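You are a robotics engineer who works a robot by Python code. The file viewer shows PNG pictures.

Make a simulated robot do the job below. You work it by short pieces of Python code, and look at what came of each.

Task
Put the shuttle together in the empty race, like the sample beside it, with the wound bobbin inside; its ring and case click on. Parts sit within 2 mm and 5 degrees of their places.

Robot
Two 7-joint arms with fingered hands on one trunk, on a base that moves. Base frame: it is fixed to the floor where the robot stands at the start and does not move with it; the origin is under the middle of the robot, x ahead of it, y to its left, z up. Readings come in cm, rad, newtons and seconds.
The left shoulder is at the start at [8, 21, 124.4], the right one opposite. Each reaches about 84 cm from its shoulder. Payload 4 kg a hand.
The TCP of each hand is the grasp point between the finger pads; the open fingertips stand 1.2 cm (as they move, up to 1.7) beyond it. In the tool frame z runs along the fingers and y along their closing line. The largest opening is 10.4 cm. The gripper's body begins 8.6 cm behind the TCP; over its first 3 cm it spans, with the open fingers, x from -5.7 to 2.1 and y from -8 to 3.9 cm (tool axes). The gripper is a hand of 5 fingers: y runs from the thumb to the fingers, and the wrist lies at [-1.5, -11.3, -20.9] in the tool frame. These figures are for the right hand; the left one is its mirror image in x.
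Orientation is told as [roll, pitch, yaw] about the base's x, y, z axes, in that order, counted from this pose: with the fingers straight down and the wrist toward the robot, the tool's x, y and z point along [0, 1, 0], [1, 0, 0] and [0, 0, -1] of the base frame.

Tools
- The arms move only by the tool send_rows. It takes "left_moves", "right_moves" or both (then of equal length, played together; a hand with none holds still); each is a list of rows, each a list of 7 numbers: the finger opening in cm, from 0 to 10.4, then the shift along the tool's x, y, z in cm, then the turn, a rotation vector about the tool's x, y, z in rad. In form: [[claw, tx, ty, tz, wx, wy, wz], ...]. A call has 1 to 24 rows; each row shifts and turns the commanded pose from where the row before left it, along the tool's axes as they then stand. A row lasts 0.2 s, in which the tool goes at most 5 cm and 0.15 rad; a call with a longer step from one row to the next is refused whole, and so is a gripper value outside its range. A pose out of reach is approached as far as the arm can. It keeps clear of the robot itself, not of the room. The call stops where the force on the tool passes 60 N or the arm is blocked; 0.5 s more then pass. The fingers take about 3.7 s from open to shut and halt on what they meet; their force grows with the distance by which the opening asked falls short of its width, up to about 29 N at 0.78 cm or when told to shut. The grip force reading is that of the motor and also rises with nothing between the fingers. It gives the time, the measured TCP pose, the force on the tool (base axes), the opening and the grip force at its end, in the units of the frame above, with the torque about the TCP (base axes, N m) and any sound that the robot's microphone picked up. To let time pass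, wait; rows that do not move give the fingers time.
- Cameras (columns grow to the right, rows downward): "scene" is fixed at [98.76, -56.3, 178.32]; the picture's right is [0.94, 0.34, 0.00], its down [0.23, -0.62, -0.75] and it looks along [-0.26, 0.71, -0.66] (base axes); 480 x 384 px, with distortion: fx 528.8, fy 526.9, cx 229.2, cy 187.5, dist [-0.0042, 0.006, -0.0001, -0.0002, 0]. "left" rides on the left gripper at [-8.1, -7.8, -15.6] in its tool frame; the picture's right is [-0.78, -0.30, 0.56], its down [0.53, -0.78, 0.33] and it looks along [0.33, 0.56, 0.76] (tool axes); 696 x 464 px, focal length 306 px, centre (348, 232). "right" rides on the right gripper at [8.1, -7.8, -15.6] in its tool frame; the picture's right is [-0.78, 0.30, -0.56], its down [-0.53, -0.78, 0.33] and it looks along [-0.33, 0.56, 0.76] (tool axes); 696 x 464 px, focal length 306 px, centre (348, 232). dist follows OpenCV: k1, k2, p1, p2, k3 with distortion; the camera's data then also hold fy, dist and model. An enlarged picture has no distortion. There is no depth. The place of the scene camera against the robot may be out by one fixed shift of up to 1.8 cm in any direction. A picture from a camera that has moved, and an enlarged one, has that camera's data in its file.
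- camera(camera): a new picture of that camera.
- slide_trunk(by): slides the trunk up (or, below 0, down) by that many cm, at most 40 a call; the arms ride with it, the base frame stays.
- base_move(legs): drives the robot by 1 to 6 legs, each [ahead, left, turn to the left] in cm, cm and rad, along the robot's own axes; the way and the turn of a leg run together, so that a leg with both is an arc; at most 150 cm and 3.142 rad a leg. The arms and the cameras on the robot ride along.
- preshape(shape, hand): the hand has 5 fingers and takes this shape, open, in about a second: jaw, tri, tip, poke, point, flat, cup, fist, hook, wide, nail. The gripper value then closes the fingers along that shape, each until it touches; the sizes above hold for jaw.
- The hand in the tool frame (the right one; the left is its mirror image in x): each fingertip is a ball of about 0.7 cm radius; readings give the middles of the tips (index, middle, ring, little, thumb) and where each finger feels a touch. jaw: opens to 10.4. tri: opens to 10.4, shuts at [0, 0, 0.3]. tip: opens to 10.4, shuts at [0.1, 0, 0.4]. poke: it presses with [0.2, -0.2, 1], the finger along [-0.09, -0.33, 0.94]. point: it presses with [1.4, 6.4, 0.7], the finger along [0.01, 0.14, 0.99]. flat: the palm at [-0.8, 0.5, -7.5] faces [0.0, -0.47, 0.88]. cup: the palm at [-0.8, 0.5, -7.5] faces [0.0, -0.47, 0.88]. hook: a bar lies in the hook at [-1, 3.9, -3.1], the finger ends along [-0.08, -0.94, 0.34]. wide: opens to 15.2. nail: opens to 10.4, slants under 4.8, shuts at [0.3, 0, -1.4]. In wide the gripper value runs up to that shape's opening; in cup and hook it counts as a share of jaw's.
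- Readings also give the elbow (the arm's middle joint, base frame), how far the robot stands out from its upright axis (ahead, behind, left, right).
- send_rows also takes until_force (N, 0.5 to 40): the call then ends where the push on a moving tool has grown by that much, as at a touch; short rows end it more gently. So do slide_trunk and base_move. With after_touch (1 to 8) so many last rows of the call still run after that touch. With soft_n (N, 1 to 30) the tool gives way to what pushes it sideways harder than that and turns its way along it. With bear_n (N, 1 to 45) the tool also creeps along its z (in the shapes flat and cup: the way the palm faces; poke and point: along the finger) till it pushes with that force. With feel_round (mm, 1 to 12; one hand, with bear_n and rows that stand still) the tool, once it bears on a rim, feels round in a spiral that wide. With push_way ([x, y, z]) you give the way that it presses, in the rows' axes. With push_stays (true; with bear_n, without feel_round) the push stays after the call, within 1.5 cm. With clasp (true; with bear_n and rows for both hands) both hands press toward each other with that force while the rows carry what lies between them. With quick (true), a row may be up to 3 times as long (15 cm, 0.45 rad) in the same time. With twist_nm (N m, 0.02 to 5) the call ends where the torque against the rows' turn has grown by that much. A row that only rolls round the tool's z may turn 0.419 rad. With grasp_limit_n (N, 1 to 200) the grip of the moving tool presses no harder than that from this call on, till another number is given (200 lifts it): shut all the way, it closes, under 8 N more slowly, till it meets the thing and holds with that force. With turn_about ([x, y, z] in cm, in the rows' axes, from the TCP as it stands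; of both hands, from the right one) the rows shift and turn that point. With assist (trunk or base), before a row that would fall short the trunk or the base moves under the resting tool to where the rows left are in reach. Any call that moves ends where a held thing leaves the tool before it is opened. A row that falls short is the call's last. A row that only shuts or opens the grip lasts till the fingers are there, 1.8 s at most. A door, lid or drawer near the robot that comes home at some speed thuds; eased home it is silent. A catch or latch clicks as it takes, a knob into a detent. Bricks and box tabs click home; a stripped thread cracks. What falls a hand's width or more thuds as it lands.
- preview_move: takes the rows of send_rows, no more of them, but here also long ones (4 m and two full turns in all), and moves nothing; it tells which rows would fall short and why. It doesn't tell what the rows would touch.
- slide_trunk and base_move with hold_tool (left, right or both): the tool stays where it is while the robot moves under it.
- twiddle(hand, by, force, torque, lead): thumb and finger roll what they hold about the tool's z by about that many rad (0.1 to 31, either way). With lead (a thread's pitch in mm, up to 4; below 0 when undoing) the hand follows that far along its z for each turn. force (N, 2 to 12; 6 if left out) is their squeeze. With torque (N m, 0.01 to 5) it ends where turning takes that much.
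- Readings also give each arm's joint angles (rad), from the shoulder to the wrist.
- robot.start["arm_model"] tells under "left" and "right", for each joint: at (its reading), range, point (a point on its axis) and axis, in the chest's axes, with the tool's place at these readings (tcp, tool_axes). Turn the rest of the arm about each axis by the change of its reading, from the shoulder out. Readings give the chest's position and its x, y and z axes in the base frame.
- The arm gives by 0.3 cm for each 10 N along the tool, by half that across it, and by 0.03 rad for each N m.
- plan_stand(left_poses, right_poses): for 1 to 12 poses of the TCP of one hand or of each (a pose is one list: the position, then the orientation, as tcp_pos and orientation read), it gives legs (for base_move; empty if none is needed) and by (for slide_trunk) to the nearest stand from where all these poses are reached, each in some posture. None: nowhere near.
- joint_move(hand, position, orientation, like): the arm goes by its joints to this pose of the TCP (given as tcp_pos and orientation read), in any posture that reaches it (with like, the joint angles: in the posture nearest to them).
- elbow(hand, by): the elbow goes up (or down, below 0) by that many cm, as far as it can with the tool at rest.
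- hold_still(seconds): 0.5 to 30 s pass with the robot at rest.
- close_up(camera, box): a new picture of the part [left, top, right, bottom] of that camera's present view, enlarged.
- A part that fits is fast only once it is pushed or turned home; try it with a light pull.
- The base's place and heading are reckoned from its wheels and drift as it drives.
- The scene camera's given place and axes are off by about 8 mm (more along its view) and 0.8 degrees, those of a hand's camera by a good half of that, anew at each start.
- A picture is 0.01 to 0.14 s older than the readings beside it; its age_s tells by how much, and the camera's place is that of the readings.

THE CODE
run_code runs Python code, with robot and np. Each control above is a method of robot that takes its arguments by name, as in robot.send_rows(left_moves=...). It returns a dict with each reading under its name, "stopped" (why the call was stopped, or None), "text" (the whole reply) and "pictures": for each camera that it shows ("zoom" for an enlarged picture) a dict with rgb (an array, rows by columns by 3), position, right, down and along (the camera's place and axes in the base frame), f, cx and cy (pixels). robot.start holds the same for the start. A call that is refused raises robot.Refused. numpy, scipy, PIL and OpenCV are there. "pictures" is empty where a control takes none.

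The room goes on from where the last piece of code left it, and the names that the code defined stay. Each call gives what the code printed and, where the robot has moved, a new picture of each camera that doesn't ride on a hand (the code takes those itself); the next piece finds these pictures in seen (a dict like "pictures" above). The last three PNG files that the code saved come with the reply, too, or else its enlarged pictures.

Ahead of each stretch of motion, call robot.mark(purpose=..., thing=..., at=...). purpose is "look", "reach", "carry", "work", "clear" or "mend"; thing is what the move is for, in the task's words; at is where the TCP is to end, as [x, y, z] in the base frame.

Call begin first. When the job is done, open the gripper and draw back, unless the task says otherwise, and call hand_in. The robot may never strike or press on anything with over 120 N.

Request:
begin()

```text
The code runs in /workdir/runs/start0.
time: 0.0
left_tcp_pos: [37.23, 34.07, 109.58]
left_orientation: [-0.002, 0.004, 0.0]
left_wrist_force: [0.0, 0.7, 0.2]
left_wrist_torque: [0.01, -0.02, 0.0]
left_finger_gap: 10.38
left_grasp_force: 0.0
left_shape: jaw
left_fingertips: [[-0.62, 5.84, 0.33], [1.08, 5.82, 0.35], [2.75, 5.97, 0.1], [4.31, 5.7, -1.91], [0.0, -5.9, 0.17]]
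left_joint angles: [-1.569, -1.161, 2.143, 2.203, 1.241, -1.67, 0.377]
left_elbow: [6.04, 48.16, 111.66]
right_tcp_pos: [49.26, -3.18, 111.17]
right_orientation: [-0.002, 0.001, 0.0]
right_wrist_force: [0.5, -0.9, -0.2]
right_wrist_torque: [-0.03, 0.02, -0.02]
right_finger_gap: 10.37
right_grasp_force: 0.0
right_shape: jaw
right_fingertips: [[0.53, 5.85, 0.31], [-1.09, 5.94, 0.39], [-2.84, 5.93, -0.07], [-4.33, 5.68, -1.93], [-0.01, -5.88, 0.22]]
right_joint angles: [-0.848, 0.969, 0.445, 1.78, -0.688, -1.932, -0.033]
right_elbow: [23.0, -2.67, 105.72]
trunk travel left (down, up): [-61.9, 22.1]
robot x, y, heading: [0.15, -0.28, 0.002]
stands out: [56.9, 27.0, 55.3, 29.9]
chest position: [0.17, 0.22, 124.43]
chest axes: [[1.0, 0.0, -0.0019], [0.0, 1.0, -0.0016], [0.0019, 0.0016, 1.0]]
at 0 s; pictures: scene
```

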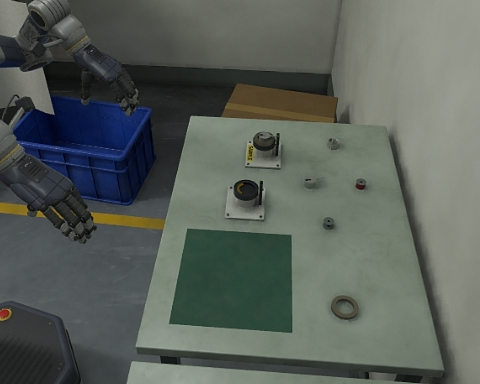

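```python
from PIL import Image
import json
print({k:(v if k not in ('pictures','text','arm_model') else '...') for k,v in robot.start.items()})
print(robot.start['arm_model'])
p=robot.start['pictures']
for k,v in p.items(): print(k,{a:(b if a!='rgb' else b.shape) for a,b in v.items()})
def save(pic,name,scale=1):
    im=Image.fromarray(np.asarray(pic['rgb']).astype('uint8'))
    if scale!=1: im=im.resize((int(im.width*scale),int(im.height*scale)),Image.LANCZOS)
    im.save(name)
Z={}
for n,b in dict(a=[215,115,385,251],b=[235,120,299,172],c=[215,170,279,222]).items():
    r=robot.close_up(camera='scene',box=b); Z[n]=r['pictures']['zoom']; save(Z[n],n+'.png'); print({a:(b if a!='rgb' else b.shape) for a,b in Z[n].items()})
```

```text
{'stopped': None, 'text': '...', 'time': 0.0, 'left_tcp_pos': [37.23, 34.07, 109.58], 'left_orientation': [-0.002, 0.004, 0.0], 'left_wrist_force': [0.0, 0.7, 0.2], 'left_wrist_torque': [0.01, -0.02, 0.0], 'left_finger_gap': 10.38, 'left_grasp_force': 0.0, 'left_shape': 'jaw', 'left_fingertips': [[-0.62, 5.84, 0.33], [1.08, 5.82, 0.35], [2.75, 5.97, 0.1], [4.31, 5.7, -1.91], [0.0, -5.9, 0.17]], 'left_joint angles': [-1.569, -1.161, 2.143, 2.203, 1.241, -1.67, 0.377], 'left_elbow': [6.04, 48.16, 111.66], 'right_tcp_pos': [49.26, -3.18, 111.17], 'right_orientation': [-0.002, 0.001, 0.0], 'right_wrist_force': [0.5, -0.9, -0.2], 'right_wrist_torque': [-0.03, 0.02, -0.02], 'right_finger_gap': 10.37, 'right_grasp_force': 0.0, 'right_shape': 'jaw', 'right_fingertips': [[0.53, 5.85, 0.31], [-1.09, 5.94, 0.39], [-2.84, 5.93, -0.07], [-4.33, 5.68, -1.93], [-0.01, -5.88, 0.22]], 'right_joint angles': [-0.848, 0.969, 0.445, 1.78, -0.688, -1.932, -0.033], 'right_elbow': [23.0, -2.67, 105.72], 'trunk travel left (down, up)': [-61.9, 22.1], 'robot x, y,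 heading': [0.15, -0.28, 0.002], 'stands out': [56.9, 27.0, 55.3, 29.9], 'chest position': [0.17, 0.22, 124.43], 'chest axes': [[1.0, 0.0, -0.0019], [0.0, 1.0, -0.0016], [0.0019, 0.0016, 1.0]], 'pictures': '...', 'arm_model': '...'}
{'left': {'at': [-1.56992, -1.16047, 2.14292, 2.20226, 1.24128, -1.66993, 0.37682], 'range': [[-1.8675, 1.8675], [-1.15192, 2.16421], [-2.56563, 2.56563], [0.03491, 2.56563], [-2.86234, 2.86234], [-2.00713, 2.00713], [-3.00197, 3.00197]], 'point': [[7.74, 20.79, 7.06], [7.76, 20.81, 0.06], [7.76, 29.06, -3.52], [6.08, 47.9, -12.86], [11.59, 42.64, -6.7], [25.42, 35.15, 6.3], [29.65, 35.16, 0.72]], 'axis': [[-0.0019, -0.0016, 1.0], [-1.0, -0.0009, -0.0019], [0.0001, -0.9176, 0.3975], [0.5432, -0.3337, -0.7704], [-0.6777, 0.3673, -0.637], [-0.2931, -0.9294, -0.2242], [-0.604, -0.0018, 0.797]], 'slides': [False, False, False, False, False, False, False], 'tcp': [36.82, 33.69, -14.6], 'tool_axes': [[-0.0002, 1.0, 0.0021], [1.0, 0.0002, 0.0028], [0.0028, 0.0021, -1.0]]}, 'right': {'at': [-0.84858, 0.96813, 0.44576, 1.78058, -0.68749, -1.93156, -0.03386], 'range': [[-1.8675, 1.8675], [-1.15192, 2.16421], [-2.56563, 2.56563], [0.03491, 2.56563], [-2.86234, 2.86234], [-2.00713, 2.00713], [-3.00197, 3.00197]], 'point': [[7.75, -21.21, 6.99], [7.76, -21.19, -0.01], [12.67, -15.62, -5.09], [22.81, -2.82, -18.44], [26.57, -4.39, -9.53], [37.43, -5.08, 7.73], [41.66, -5.06, 2.16]], 'axis': [[0.0019, 0.0016, -1.0], [0.7503, -0.6611, 0.0004], [0.5457, 0.619, -0.5648], [0.5161, -0.7793, -0.3554], [0.532, -0.0335, 0.8461], [-0.027, -0.9994, -0.0226], [0.6041, 0.0017, -0.7969]], 'slides': [False, False, False, False, False, False, False], 'tcp': [48.83, -3.53, -13.15], 'tool_axes': [[0.0001, 1.0, 0.0022], [1.0, -0.0001, 0.0028], [0.0028, 0.0022, -1.0]]}}
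scene {'position': array([ 98.76, -56.3 , 178.32]), 'right': array([0.9399, 0.3414, 0.    ]), 'down': array([ 0.2257, -0.6213, -0.7503]), 'along': array([-0.2562,  0.7053, -0.6611]), 'f': 528.8, 'cx': 229.2, 'cy': 187.5, 'fy': 526.9, 'dist': array([-0.0042,  0.006 , -0.0001, -0.0002,  0.    ]), 'model': 'radial', 'age_s': 0.112, 'rgb': (384, 480, 3)}
right {'position': array([ 41.54,   5.05, 126.56]), 'right': array([ 0.2978, -0.7751,  0.5573]), 'down': array([-0.7773, -0.5358, -0.3298]), 'along': array([ 0.5543, -0.3349, -0.762 ]), 'f': 305.6, 'cx': 348.0, 'cy': 232.0, 'age_s': 0.119, 'rgb': (464, 696, 3)}
left {'position': array([ 29.58,  25.92, 125.19]), 'right': array([-0.2957, -0.7767, -0.5562]), 'down': array([-0.777 ,  0.5343, -0.3328]), 'along': array([ 0.5557,  0.3337, -0.7615]), 'f': 305.6, 'cx': 348.0, 'cy': 232.0, 'age_s': 0.108, 'rgb': (464, 696, 3)}
{'position': array([ 98.76, -56.3 , 178.32]), 'right': array([0.9399, 0.3414, 0.    ]), 'down': array([ 0.2257, -0.6213, -0.7503]), 'along': array([-0.2562,  0.7053, -0.6611]), 'f': 1487.7, 'cx': 40.7, 'cy': 204.5, 'age_s': 0.112, 'rgb': (384, 480, 3)}
{'position': array([ 98.76, -56.3 , 178.32]), 'right': array([0.9399, 0.3414, 0.    ]), 'down': array([ 0.2257, -0.6213, -0.7503]), 'along': array([-0.2562,  0.7053, -0.6611]), 'f': 3889.5, 'cx': -38.2, 'cy': 498.5, 'age_s': 0.112, 'rgb': (384, 480, 3)}
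{'position': array([ 98.76, -56.3 , 178.32]), 'right': array([0.9399, 0.3414, 0.    ]), 'down': array([ 0.2257, -0.6213, -0.7503]), 'along': array([-0.2562,  0.7053, -0.6611]), 'f': 3889.5, 'cx': 108.9, 'cy': 129.3, 'age_s': 0.112, 'rgb': (384, 480, 3)}
at 0 s; pictures: a.png, b.png, c.png
```

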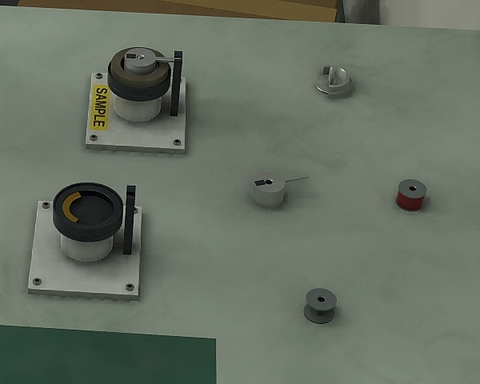

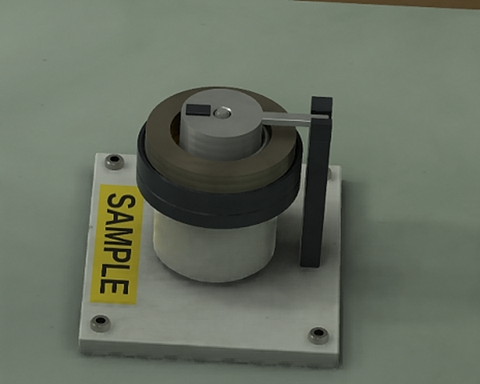

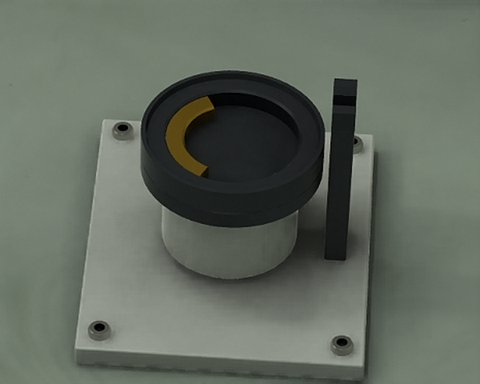

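```python
def zoom(cam,cx,cy,w,name=None):
    W,H=(480,384) if cam=='scene' else (696,464)
    h=w*H/W
    r=robot.close_up(camera=cam,box=[cx-w/2,cy-h/2,cx+w/2,cy+h/2]); z=r['pictures']['zoom']
    if name: save(z,name+'.png'); Z[name]=z
    return z
def sheet(pics,name,cols=2,scale=1):
    ims=[Image.fromarray(np.asarray(p['rgb'] if isinstance(p,dict) else p).astype('uint8')) for p in pics]
    ims=[i.resize((int(i.width*scale),int(i.height*scale)),Image.LANCZOS) for i in ims]
    w,h=ims[0].size; rows=(len(ims)+cols-1)//cols
    S=Image.new('RGB',(w*cols,h*rows))
    for i,im in enumerate(ims): S.paste(im,((i%cols)*w,(i//cols)*h))
    S.save(name)
for n,(x,y,w) in dict(hook=(333,144,30),case=(314,183,36),wound=(360.5,184,30),empty=(328.5,223,30),ring=(344,307,44)).items():
    Z[n]=zoom('scene',x,y,w)
sheet([Z[n] for n in ['hook','case','wound','empty','ring']],'a.png',3)
save(p['right'],'b.png'); save(p['left'],'c.png')
```

```text
at 0 s; pictures: a.png, b.png, c.png
```

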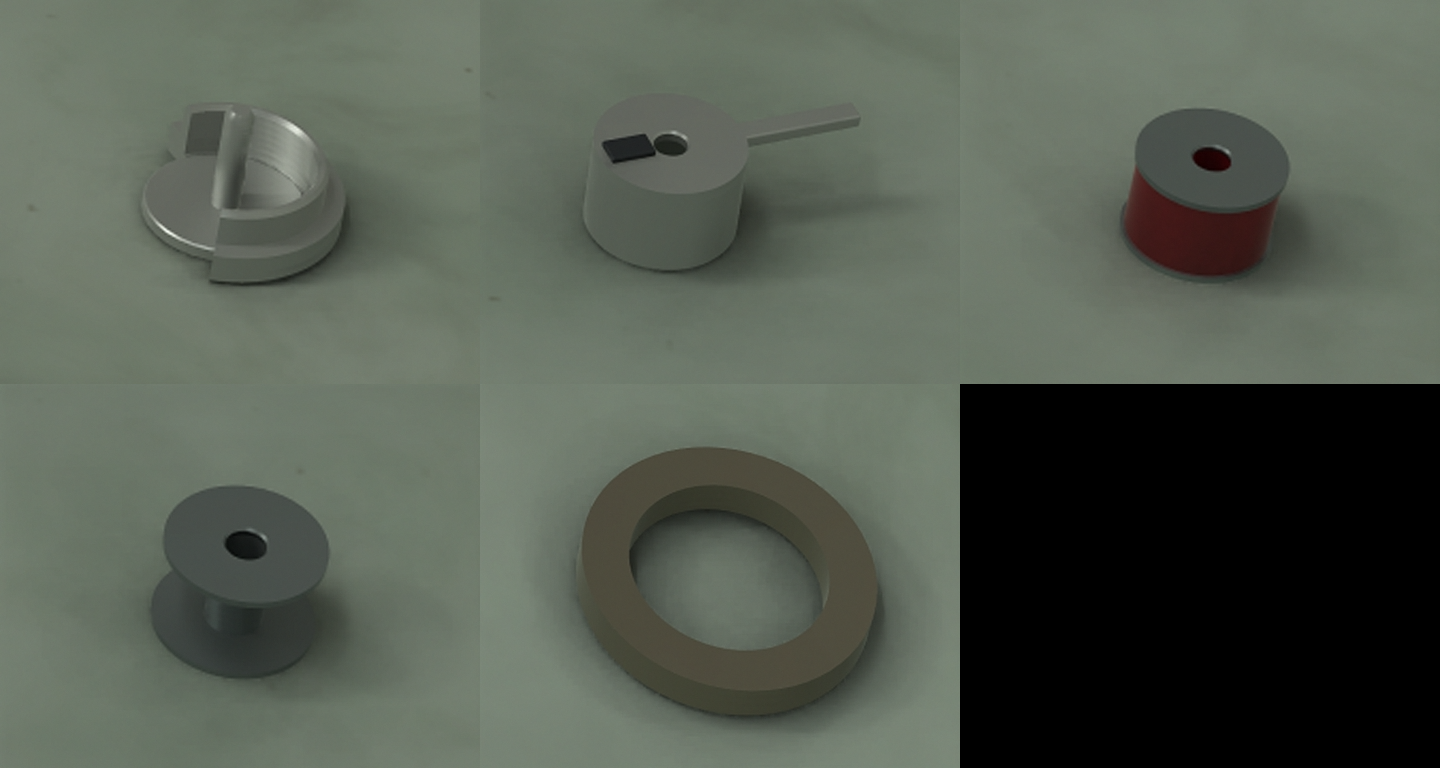

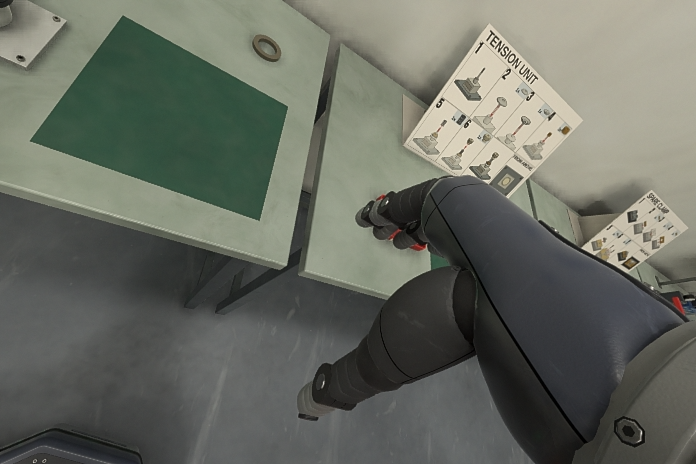

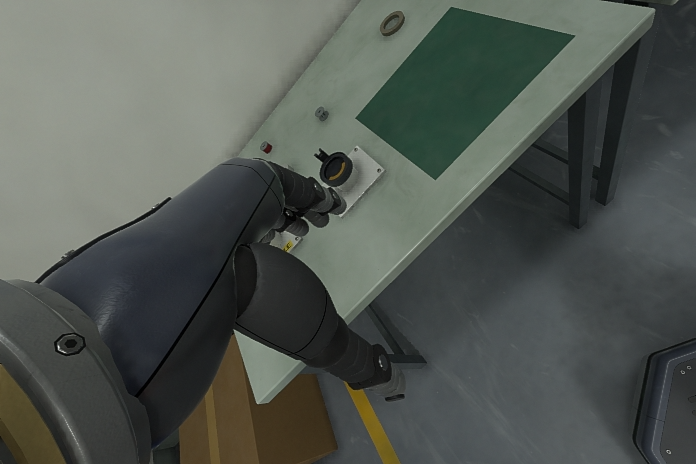

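```python
def ray(c,u,v):
    x=(u-c['cx'])/c['f']; y=(v-c['cy'])/c.get('fy',c['f'])
    d=np.array(c['along'])+x*np.array(c['right'])+y*np.array(c['down'])
    return np.array(c['position'],float),d/np.linalg.norm(d)
def proj(c,P):
    P=np.asarray(P,float)-np.array(c['position'])
    z=P@np.array(c['along'])
    return np.stack([c['cx']+c['f']*(P@np.array(c['right']))/z,c['cy']+c.get('fy',c['f'])*(P@np.array(c['down']))/z],-1)
def onz(c,u,v,z):
    o,d=ray(c,u,v); return o+d*(z-o[2])/d[2]
def tri(obs):
    A=np.zeros((3,3));b=np.zeros(3);R=[]
    for c,u,v in obs:
        o,d=ray(c,u,v);M=np.eye(3)-np.outer(d,d);A+=M;b+=M@o;R.append((o,M))
    P=np.linalg.solve(A,b)
    return P,[np.linalg.norm(M@(P-o)) for o,M in R]
np.set_printoptions(precision=3,suppress=True,linewidth=160)
S,L,R_=p['scene'],p['left'],p['right']
for n,o in dict(m1=[(S,187,228.5),(L,435.5,179.5),(R_,30,141)],m2=[(S,291.5,235),(L,356.5,118),(R_,123,15.5)],m3=[(S,292.5,332),(L,451,7),(R_,288,107)],m4=[(S,169.5,323.5),(L,575.5,35.5),(R_,260,220.5)],ring=[(S,344.5,306.5),(L,392,22),(R_,266,47)],wound=[(S,360.5,183.5),(L,266,147)],race=[(S,246,188),(L,335,168)]).items():
    print(n,tri(o))
zoom('left',345,175,110,'a'); zoom('left',392,26,70,'b'); zoom('right',266,48,70,'c')
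```

```text
m1 (array([57.848, 26.55 , 84.192]), [np.float64(0.4095286183768703), np.float64(0.4588630530883907), np.float64(0.0914909847939838)])
m2 (array([82.411, 33.177, 83.707]), [np.float64(0.11208557718070612), np.float64(0.2611613476100157), np.float64(0.33132441292946824)])
m3 (array([89.801,  7.014, 83.384]), [np.float64(0.21439152830468686), np.float64(0.4725468581242665), np.float64(0.41737137533058505)])
m4 (array([65.242,  0.414, 83.472]), [np.float64(0.5353403304659027), np.float64(0.4574865978703073), np.float64(0.31733535066922824)])
ring (array([98.643, 16.512, 84.133]), [np.float64(0.25232306077440686), np.float64(0.5845016630084713), np.float64(0.6220694095555988)])
wound (array([95.253, 56.364, 85.222]), [np.float64(0.15047327277074754), np.float64(0.15047327277076497)])
race (array([68.469, 39.497, 89.676]), [np.float64(0.03298719819602444), np.float64(0.032987198196036724)])
at 0 s; pictures: a.png, b.png, c.png
```

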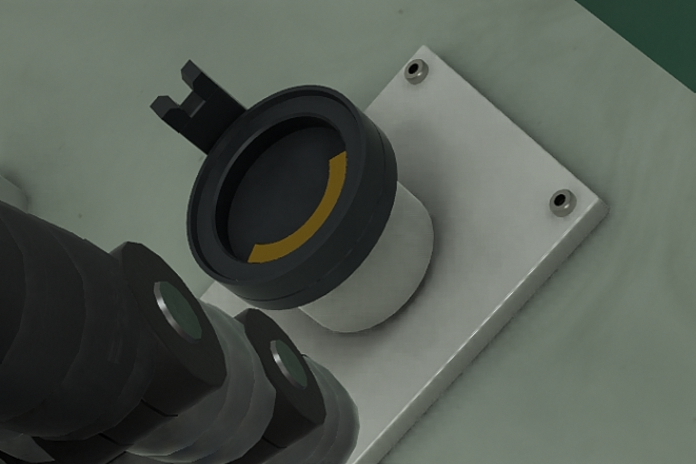

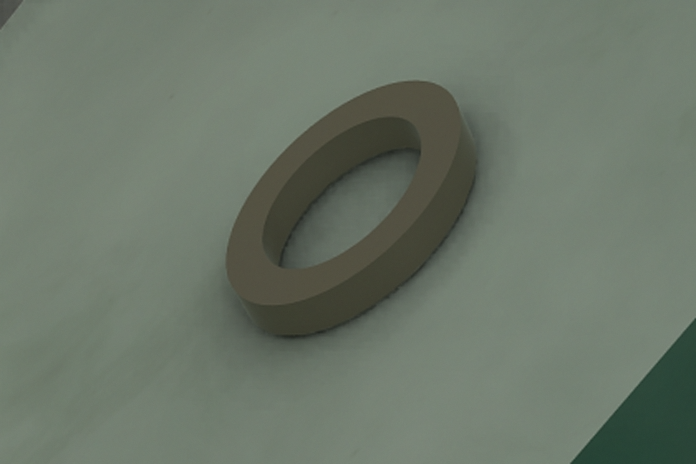

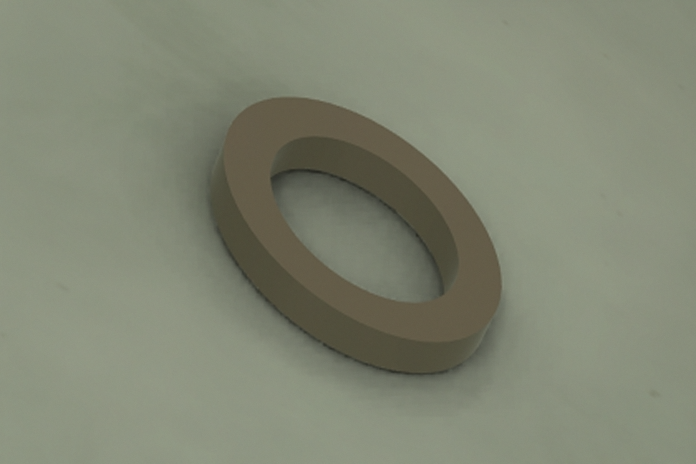

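```python
Z['samp']=zoom('scene',266,143,40); Z['race']=zoom('scene',248,192,40); Z['hook']=zoom('scene',333.3,144,18)
save(Z['samp'],'a.png',2); save(Z['race'],'b.png',2); save(Z['hook'],'c.png',2)
for n in Z: print(n,Z[n]['f'],Z[n]['cx'],Z[n]['cy'])
```

```text
a 1932.0 367.0 592.3
b 3038.7 -89.5 2280.2
c 3038.7 1163.3 2061.5
hook 8038.3 -1343.5 855.6
case 7030.6 -887.5 251.8
wound 8038.3 -1756.9 245.7
empty 8038.3 -1269.9 -349.5
ring 5741.7 -1007.6 -1111.0
samp 6329.4 -201.1 726.5
race 6329.4 14.6 138.0
at 0 s; pictures: a.png, b.png, c.png
```

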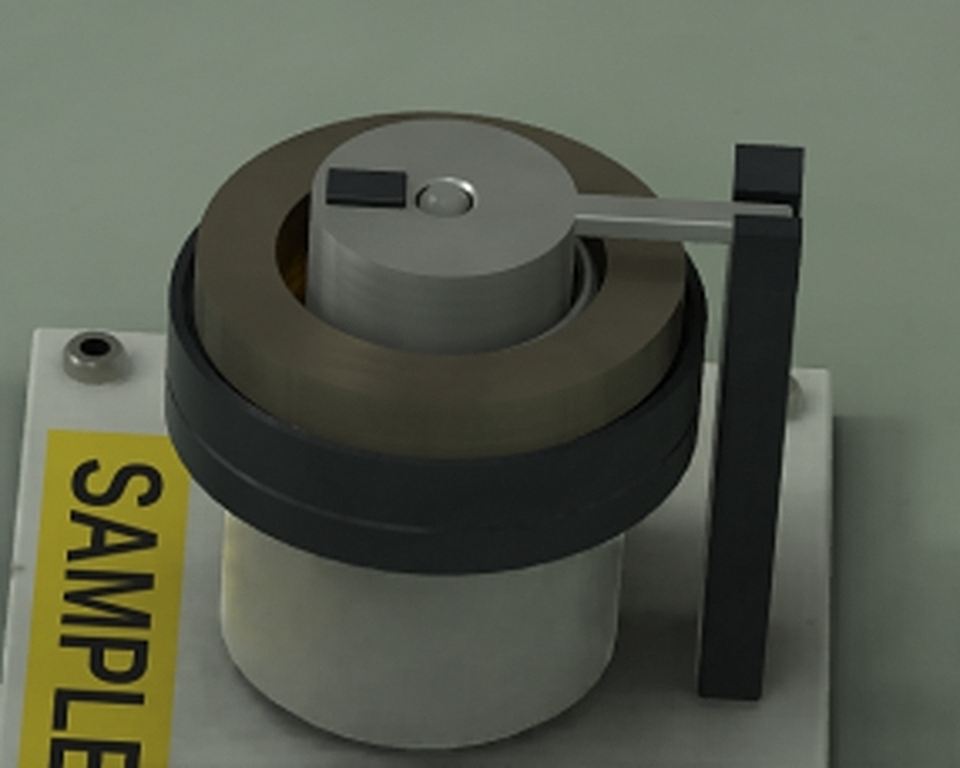

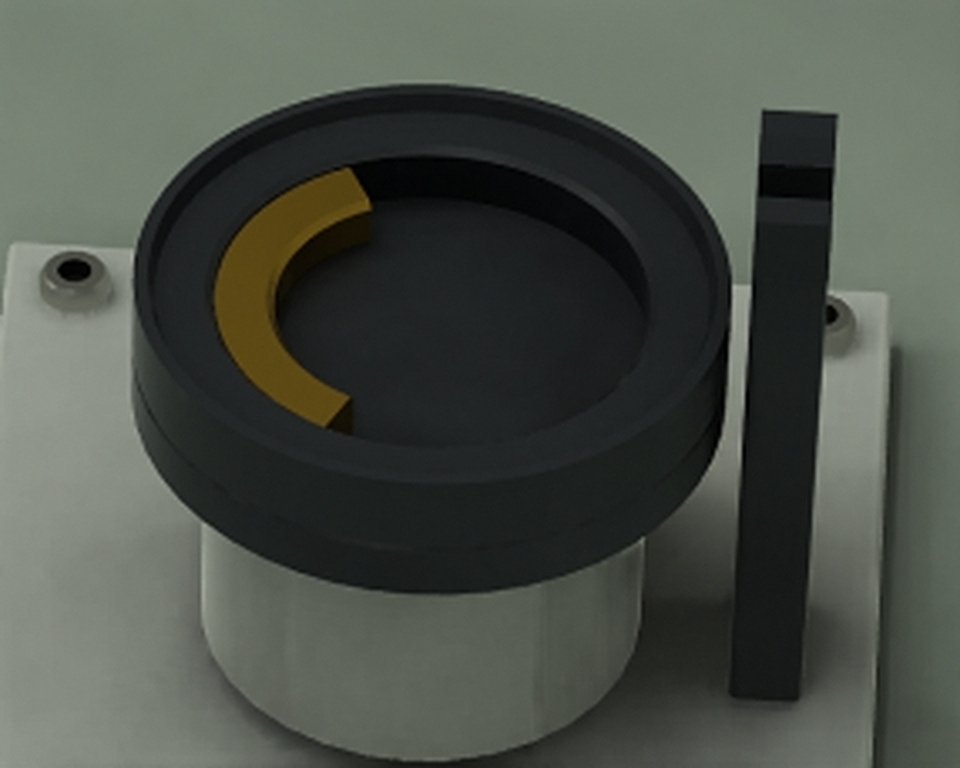

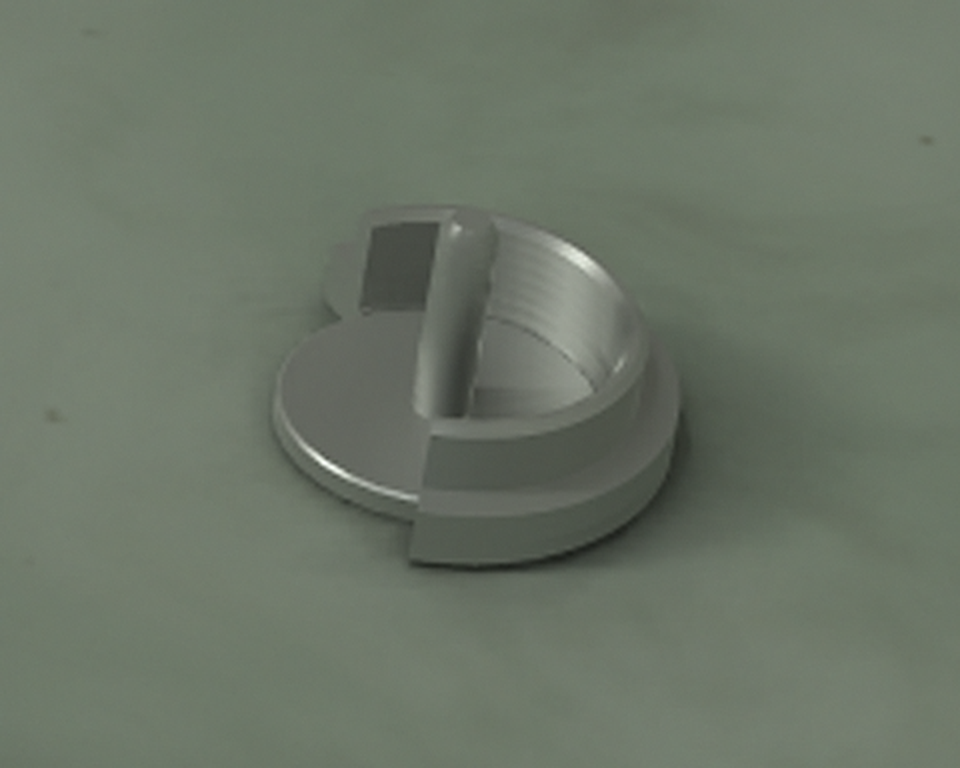

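```python
from scipy.spatial.transform import Rotation as Rot
R0=np.array([[0,1,0],[1,0,0],[0,0,-1.]]).T
def Rof(o): return Rot.from_euler('xyz',o).as_matrix()@R0
def pose(r,h): return np.array(r[h+'_tcp_pos'],float),Rof(r[h+'_orientation'])
st=robot.start
for h in ['left','right']:
    t,Rm=pose(st,h); c=p[h]
    print(h,Rm.T@(c['position']-t),Rm.T@c['right'],Rm.T@c['down'],Rm.T@c['along'])
    tips=t+np.array(st[h+'_fingertips'])@Rm.T
    print(proj(c,tips),proj(S,tips),proj(c,t))
a=zoom('left',310,210,116);b=zoom('left',380,378,116);c=zoom('right',385,220,116);d=zoom('right',320,395,116)
sheet([a,b,c,d],'a.png')
F0=dict(a=a,b=b,c=c,d=d)
a=zoom('scene',105,80,100);b=zoom('scene',55,205,110)
sheet([a,b],'b.png',2,1.5)
```

```text
left [ -8.181  -7.712 -15.563] [-0.776 -0.293  0.559] [ 0.535 -0.776  0.335] [0.335 0.559 0.759]
[[334.784 216.205]
 [317.625 229.125]
 [298.731 238.318]
 [264.896 243.792]
 [385.33  392.469]] [[136.077 116.997]
 [139.374 113.272]
 [143.076 108.858]
 [144.183  98.088]
 [ 93.293 105.562]] [349.46  290.429]
right [  8.199  -7.735 -15.399] [-0.776  0.297 -0.556] [-0.535 -0.777  0.332] [-0.333  0.555  0.762]
[[365.397 214.807]
 [381.574 226.377]
 [402.698 236.976]
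 [434.896 242.449]
 [313.654 390.582]] [[100.926 229.349]
 [ 96.701 236.031]
 [ 90.939 241.119]
 [ 83.073 239.308]
 [ 42.707 215.149]] [349.649 288.755]
at 0 s; pictures: a.png, b.png
```

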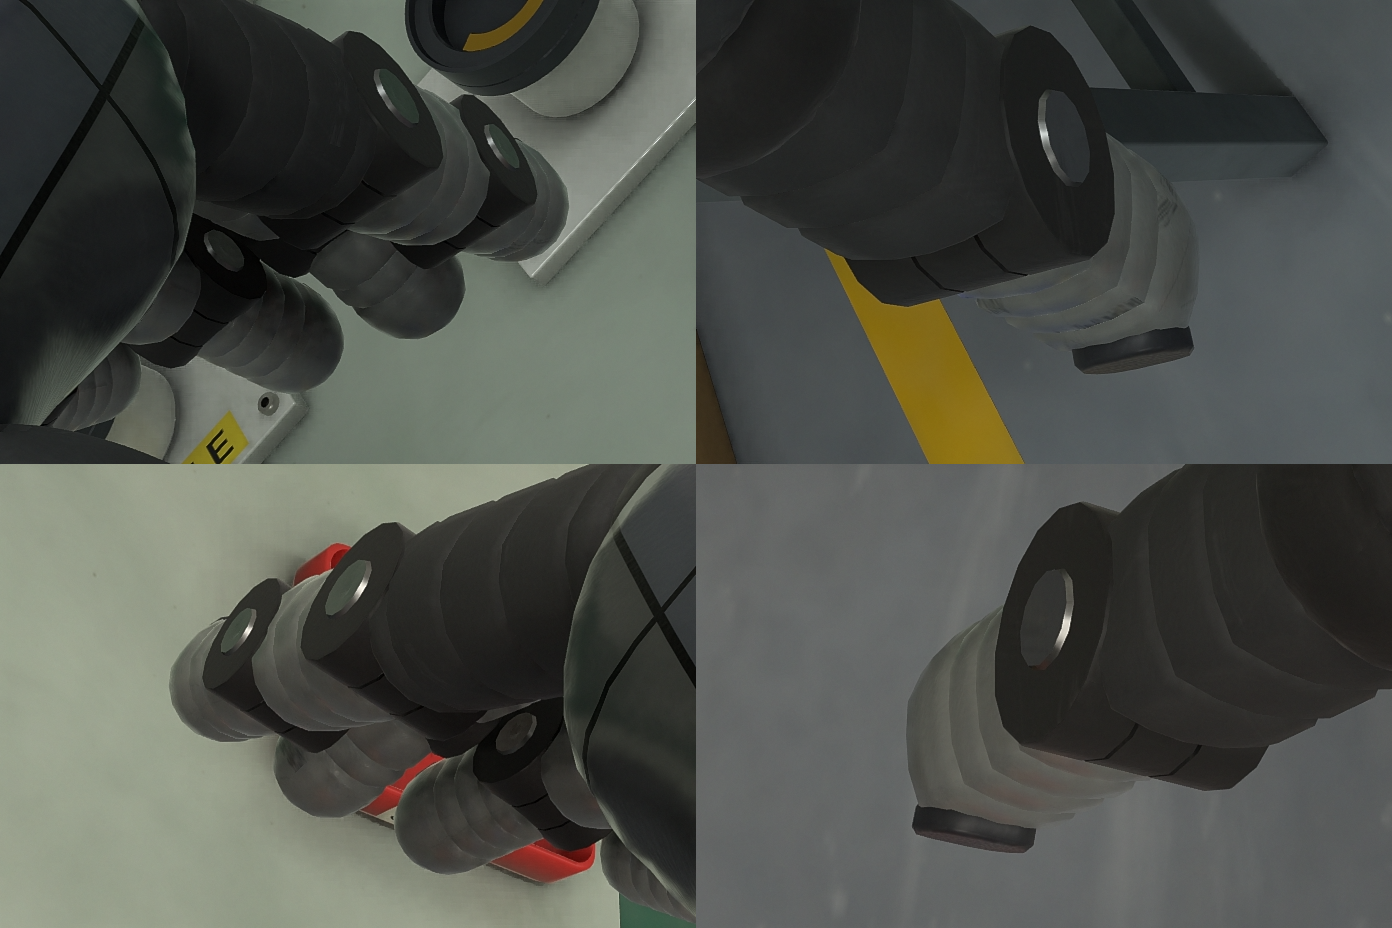

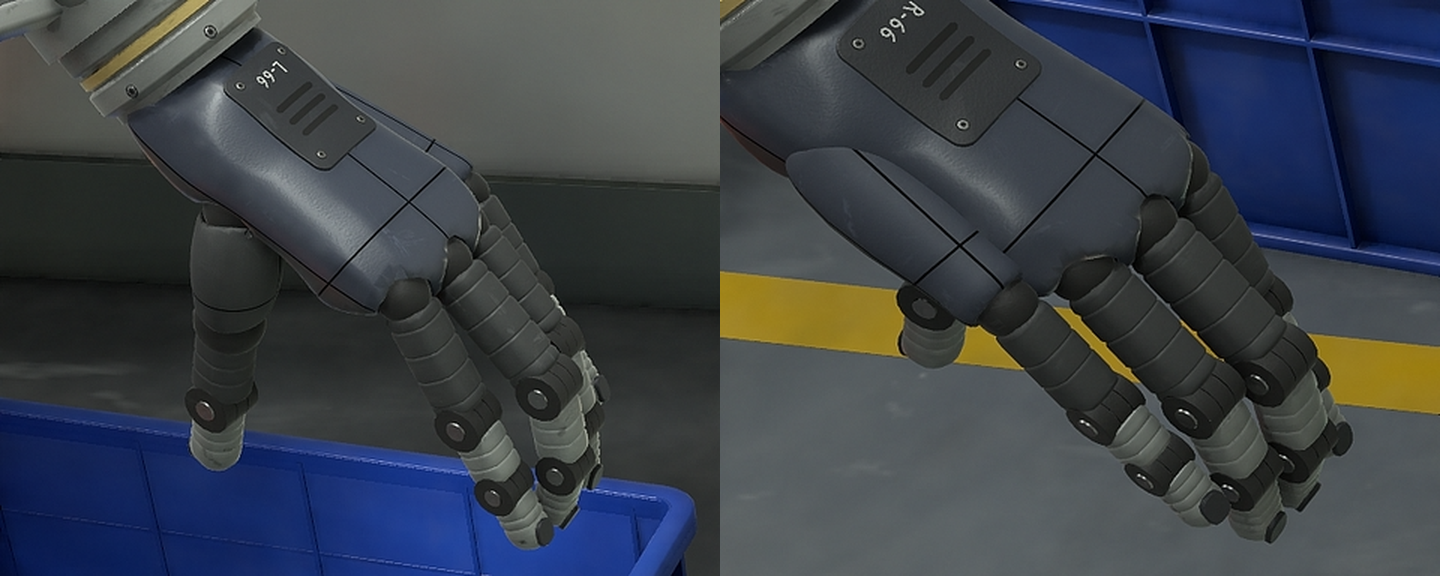

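```python
from PIL import ImageDraw
import cv2
from scipy.optimize import least_squares
from scipy.ndimage import map_coordinates, gaussian_filter
def mosaic(cam,k=4,region=None):
    """stitch zooms into one k-times picture (camera at rest)"""
    W,H=(480,384) if cam=='scene' else (696,464)
    base=robot.camera(camera=cam); b=base['pictures'][cam]
    x0,y0,x1,y1=region or (0,0,W,H)
    f=b['f']*k; cx=(b['cx']-x0)*k; cy=(b['cy']-y0)*k
    ow,oh=int((x1-x0)*k),int((y1-y0)*k)
    acc=np.zeros((oh,ow,3),np.float32); wt=np.zeros((oh,ow),np.float32)
    w=W/k;h=H/k
    nx=max(1,int(np.ceil((x1-x0-w)/(w*0.92)))+1); ny=max(1,int(np.ceil((y1-y0-h)/(h*0.92)))+1)
    for yy in np.linspace(y0,y1-h,ny):
        for xx in np.linspace(x0,x1-w,nx):
            z=robot.close_up(camera=cam,box=[float(xx),float(yy),float(xx+w),float(yy+h)])['pictures']['zoom']
            s=f/z['f']
            M=np.array([[s,0,cx-0.5-s*(z['cx']-0.5)],[0,s,cy-0.5-s*(z['cy']-0.5)]])
            acc+=cv2.warpAffine(np.asarray(z['rgb']).astype(np.float32),M,(ow,oh))
            wt+=cv2.warpAffine(np.ones(z['rgb'].shape[:2],np.float32),M,(ow,oh))
    rgb=np.clip(acc/np.maximum(wt,1e-3)[...,None],0,255).astype('uint8')
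    return dict(rgb=rgb,position=z['position'],right=z['right'],down=z['down'],along=z['along'],f=f,cx=cx,cy=cy,cam=cam)
import time
t0=time.time()
r=robot.camera(camera='left'); print(r['text'], r.keys())
M0={c:mosaic(c,3) for c in ['scene','left','right']}
print(time.time()-t0)
save(M0['scene'],'a.png');save(M0['left'],'b.png');save(M0['right'],'c.png')
```

```text
taken dict_keys(['stopped', 'text', 'taken', 'pictures'])
34.24967670440674
at 0 s; pictures: a.png
```

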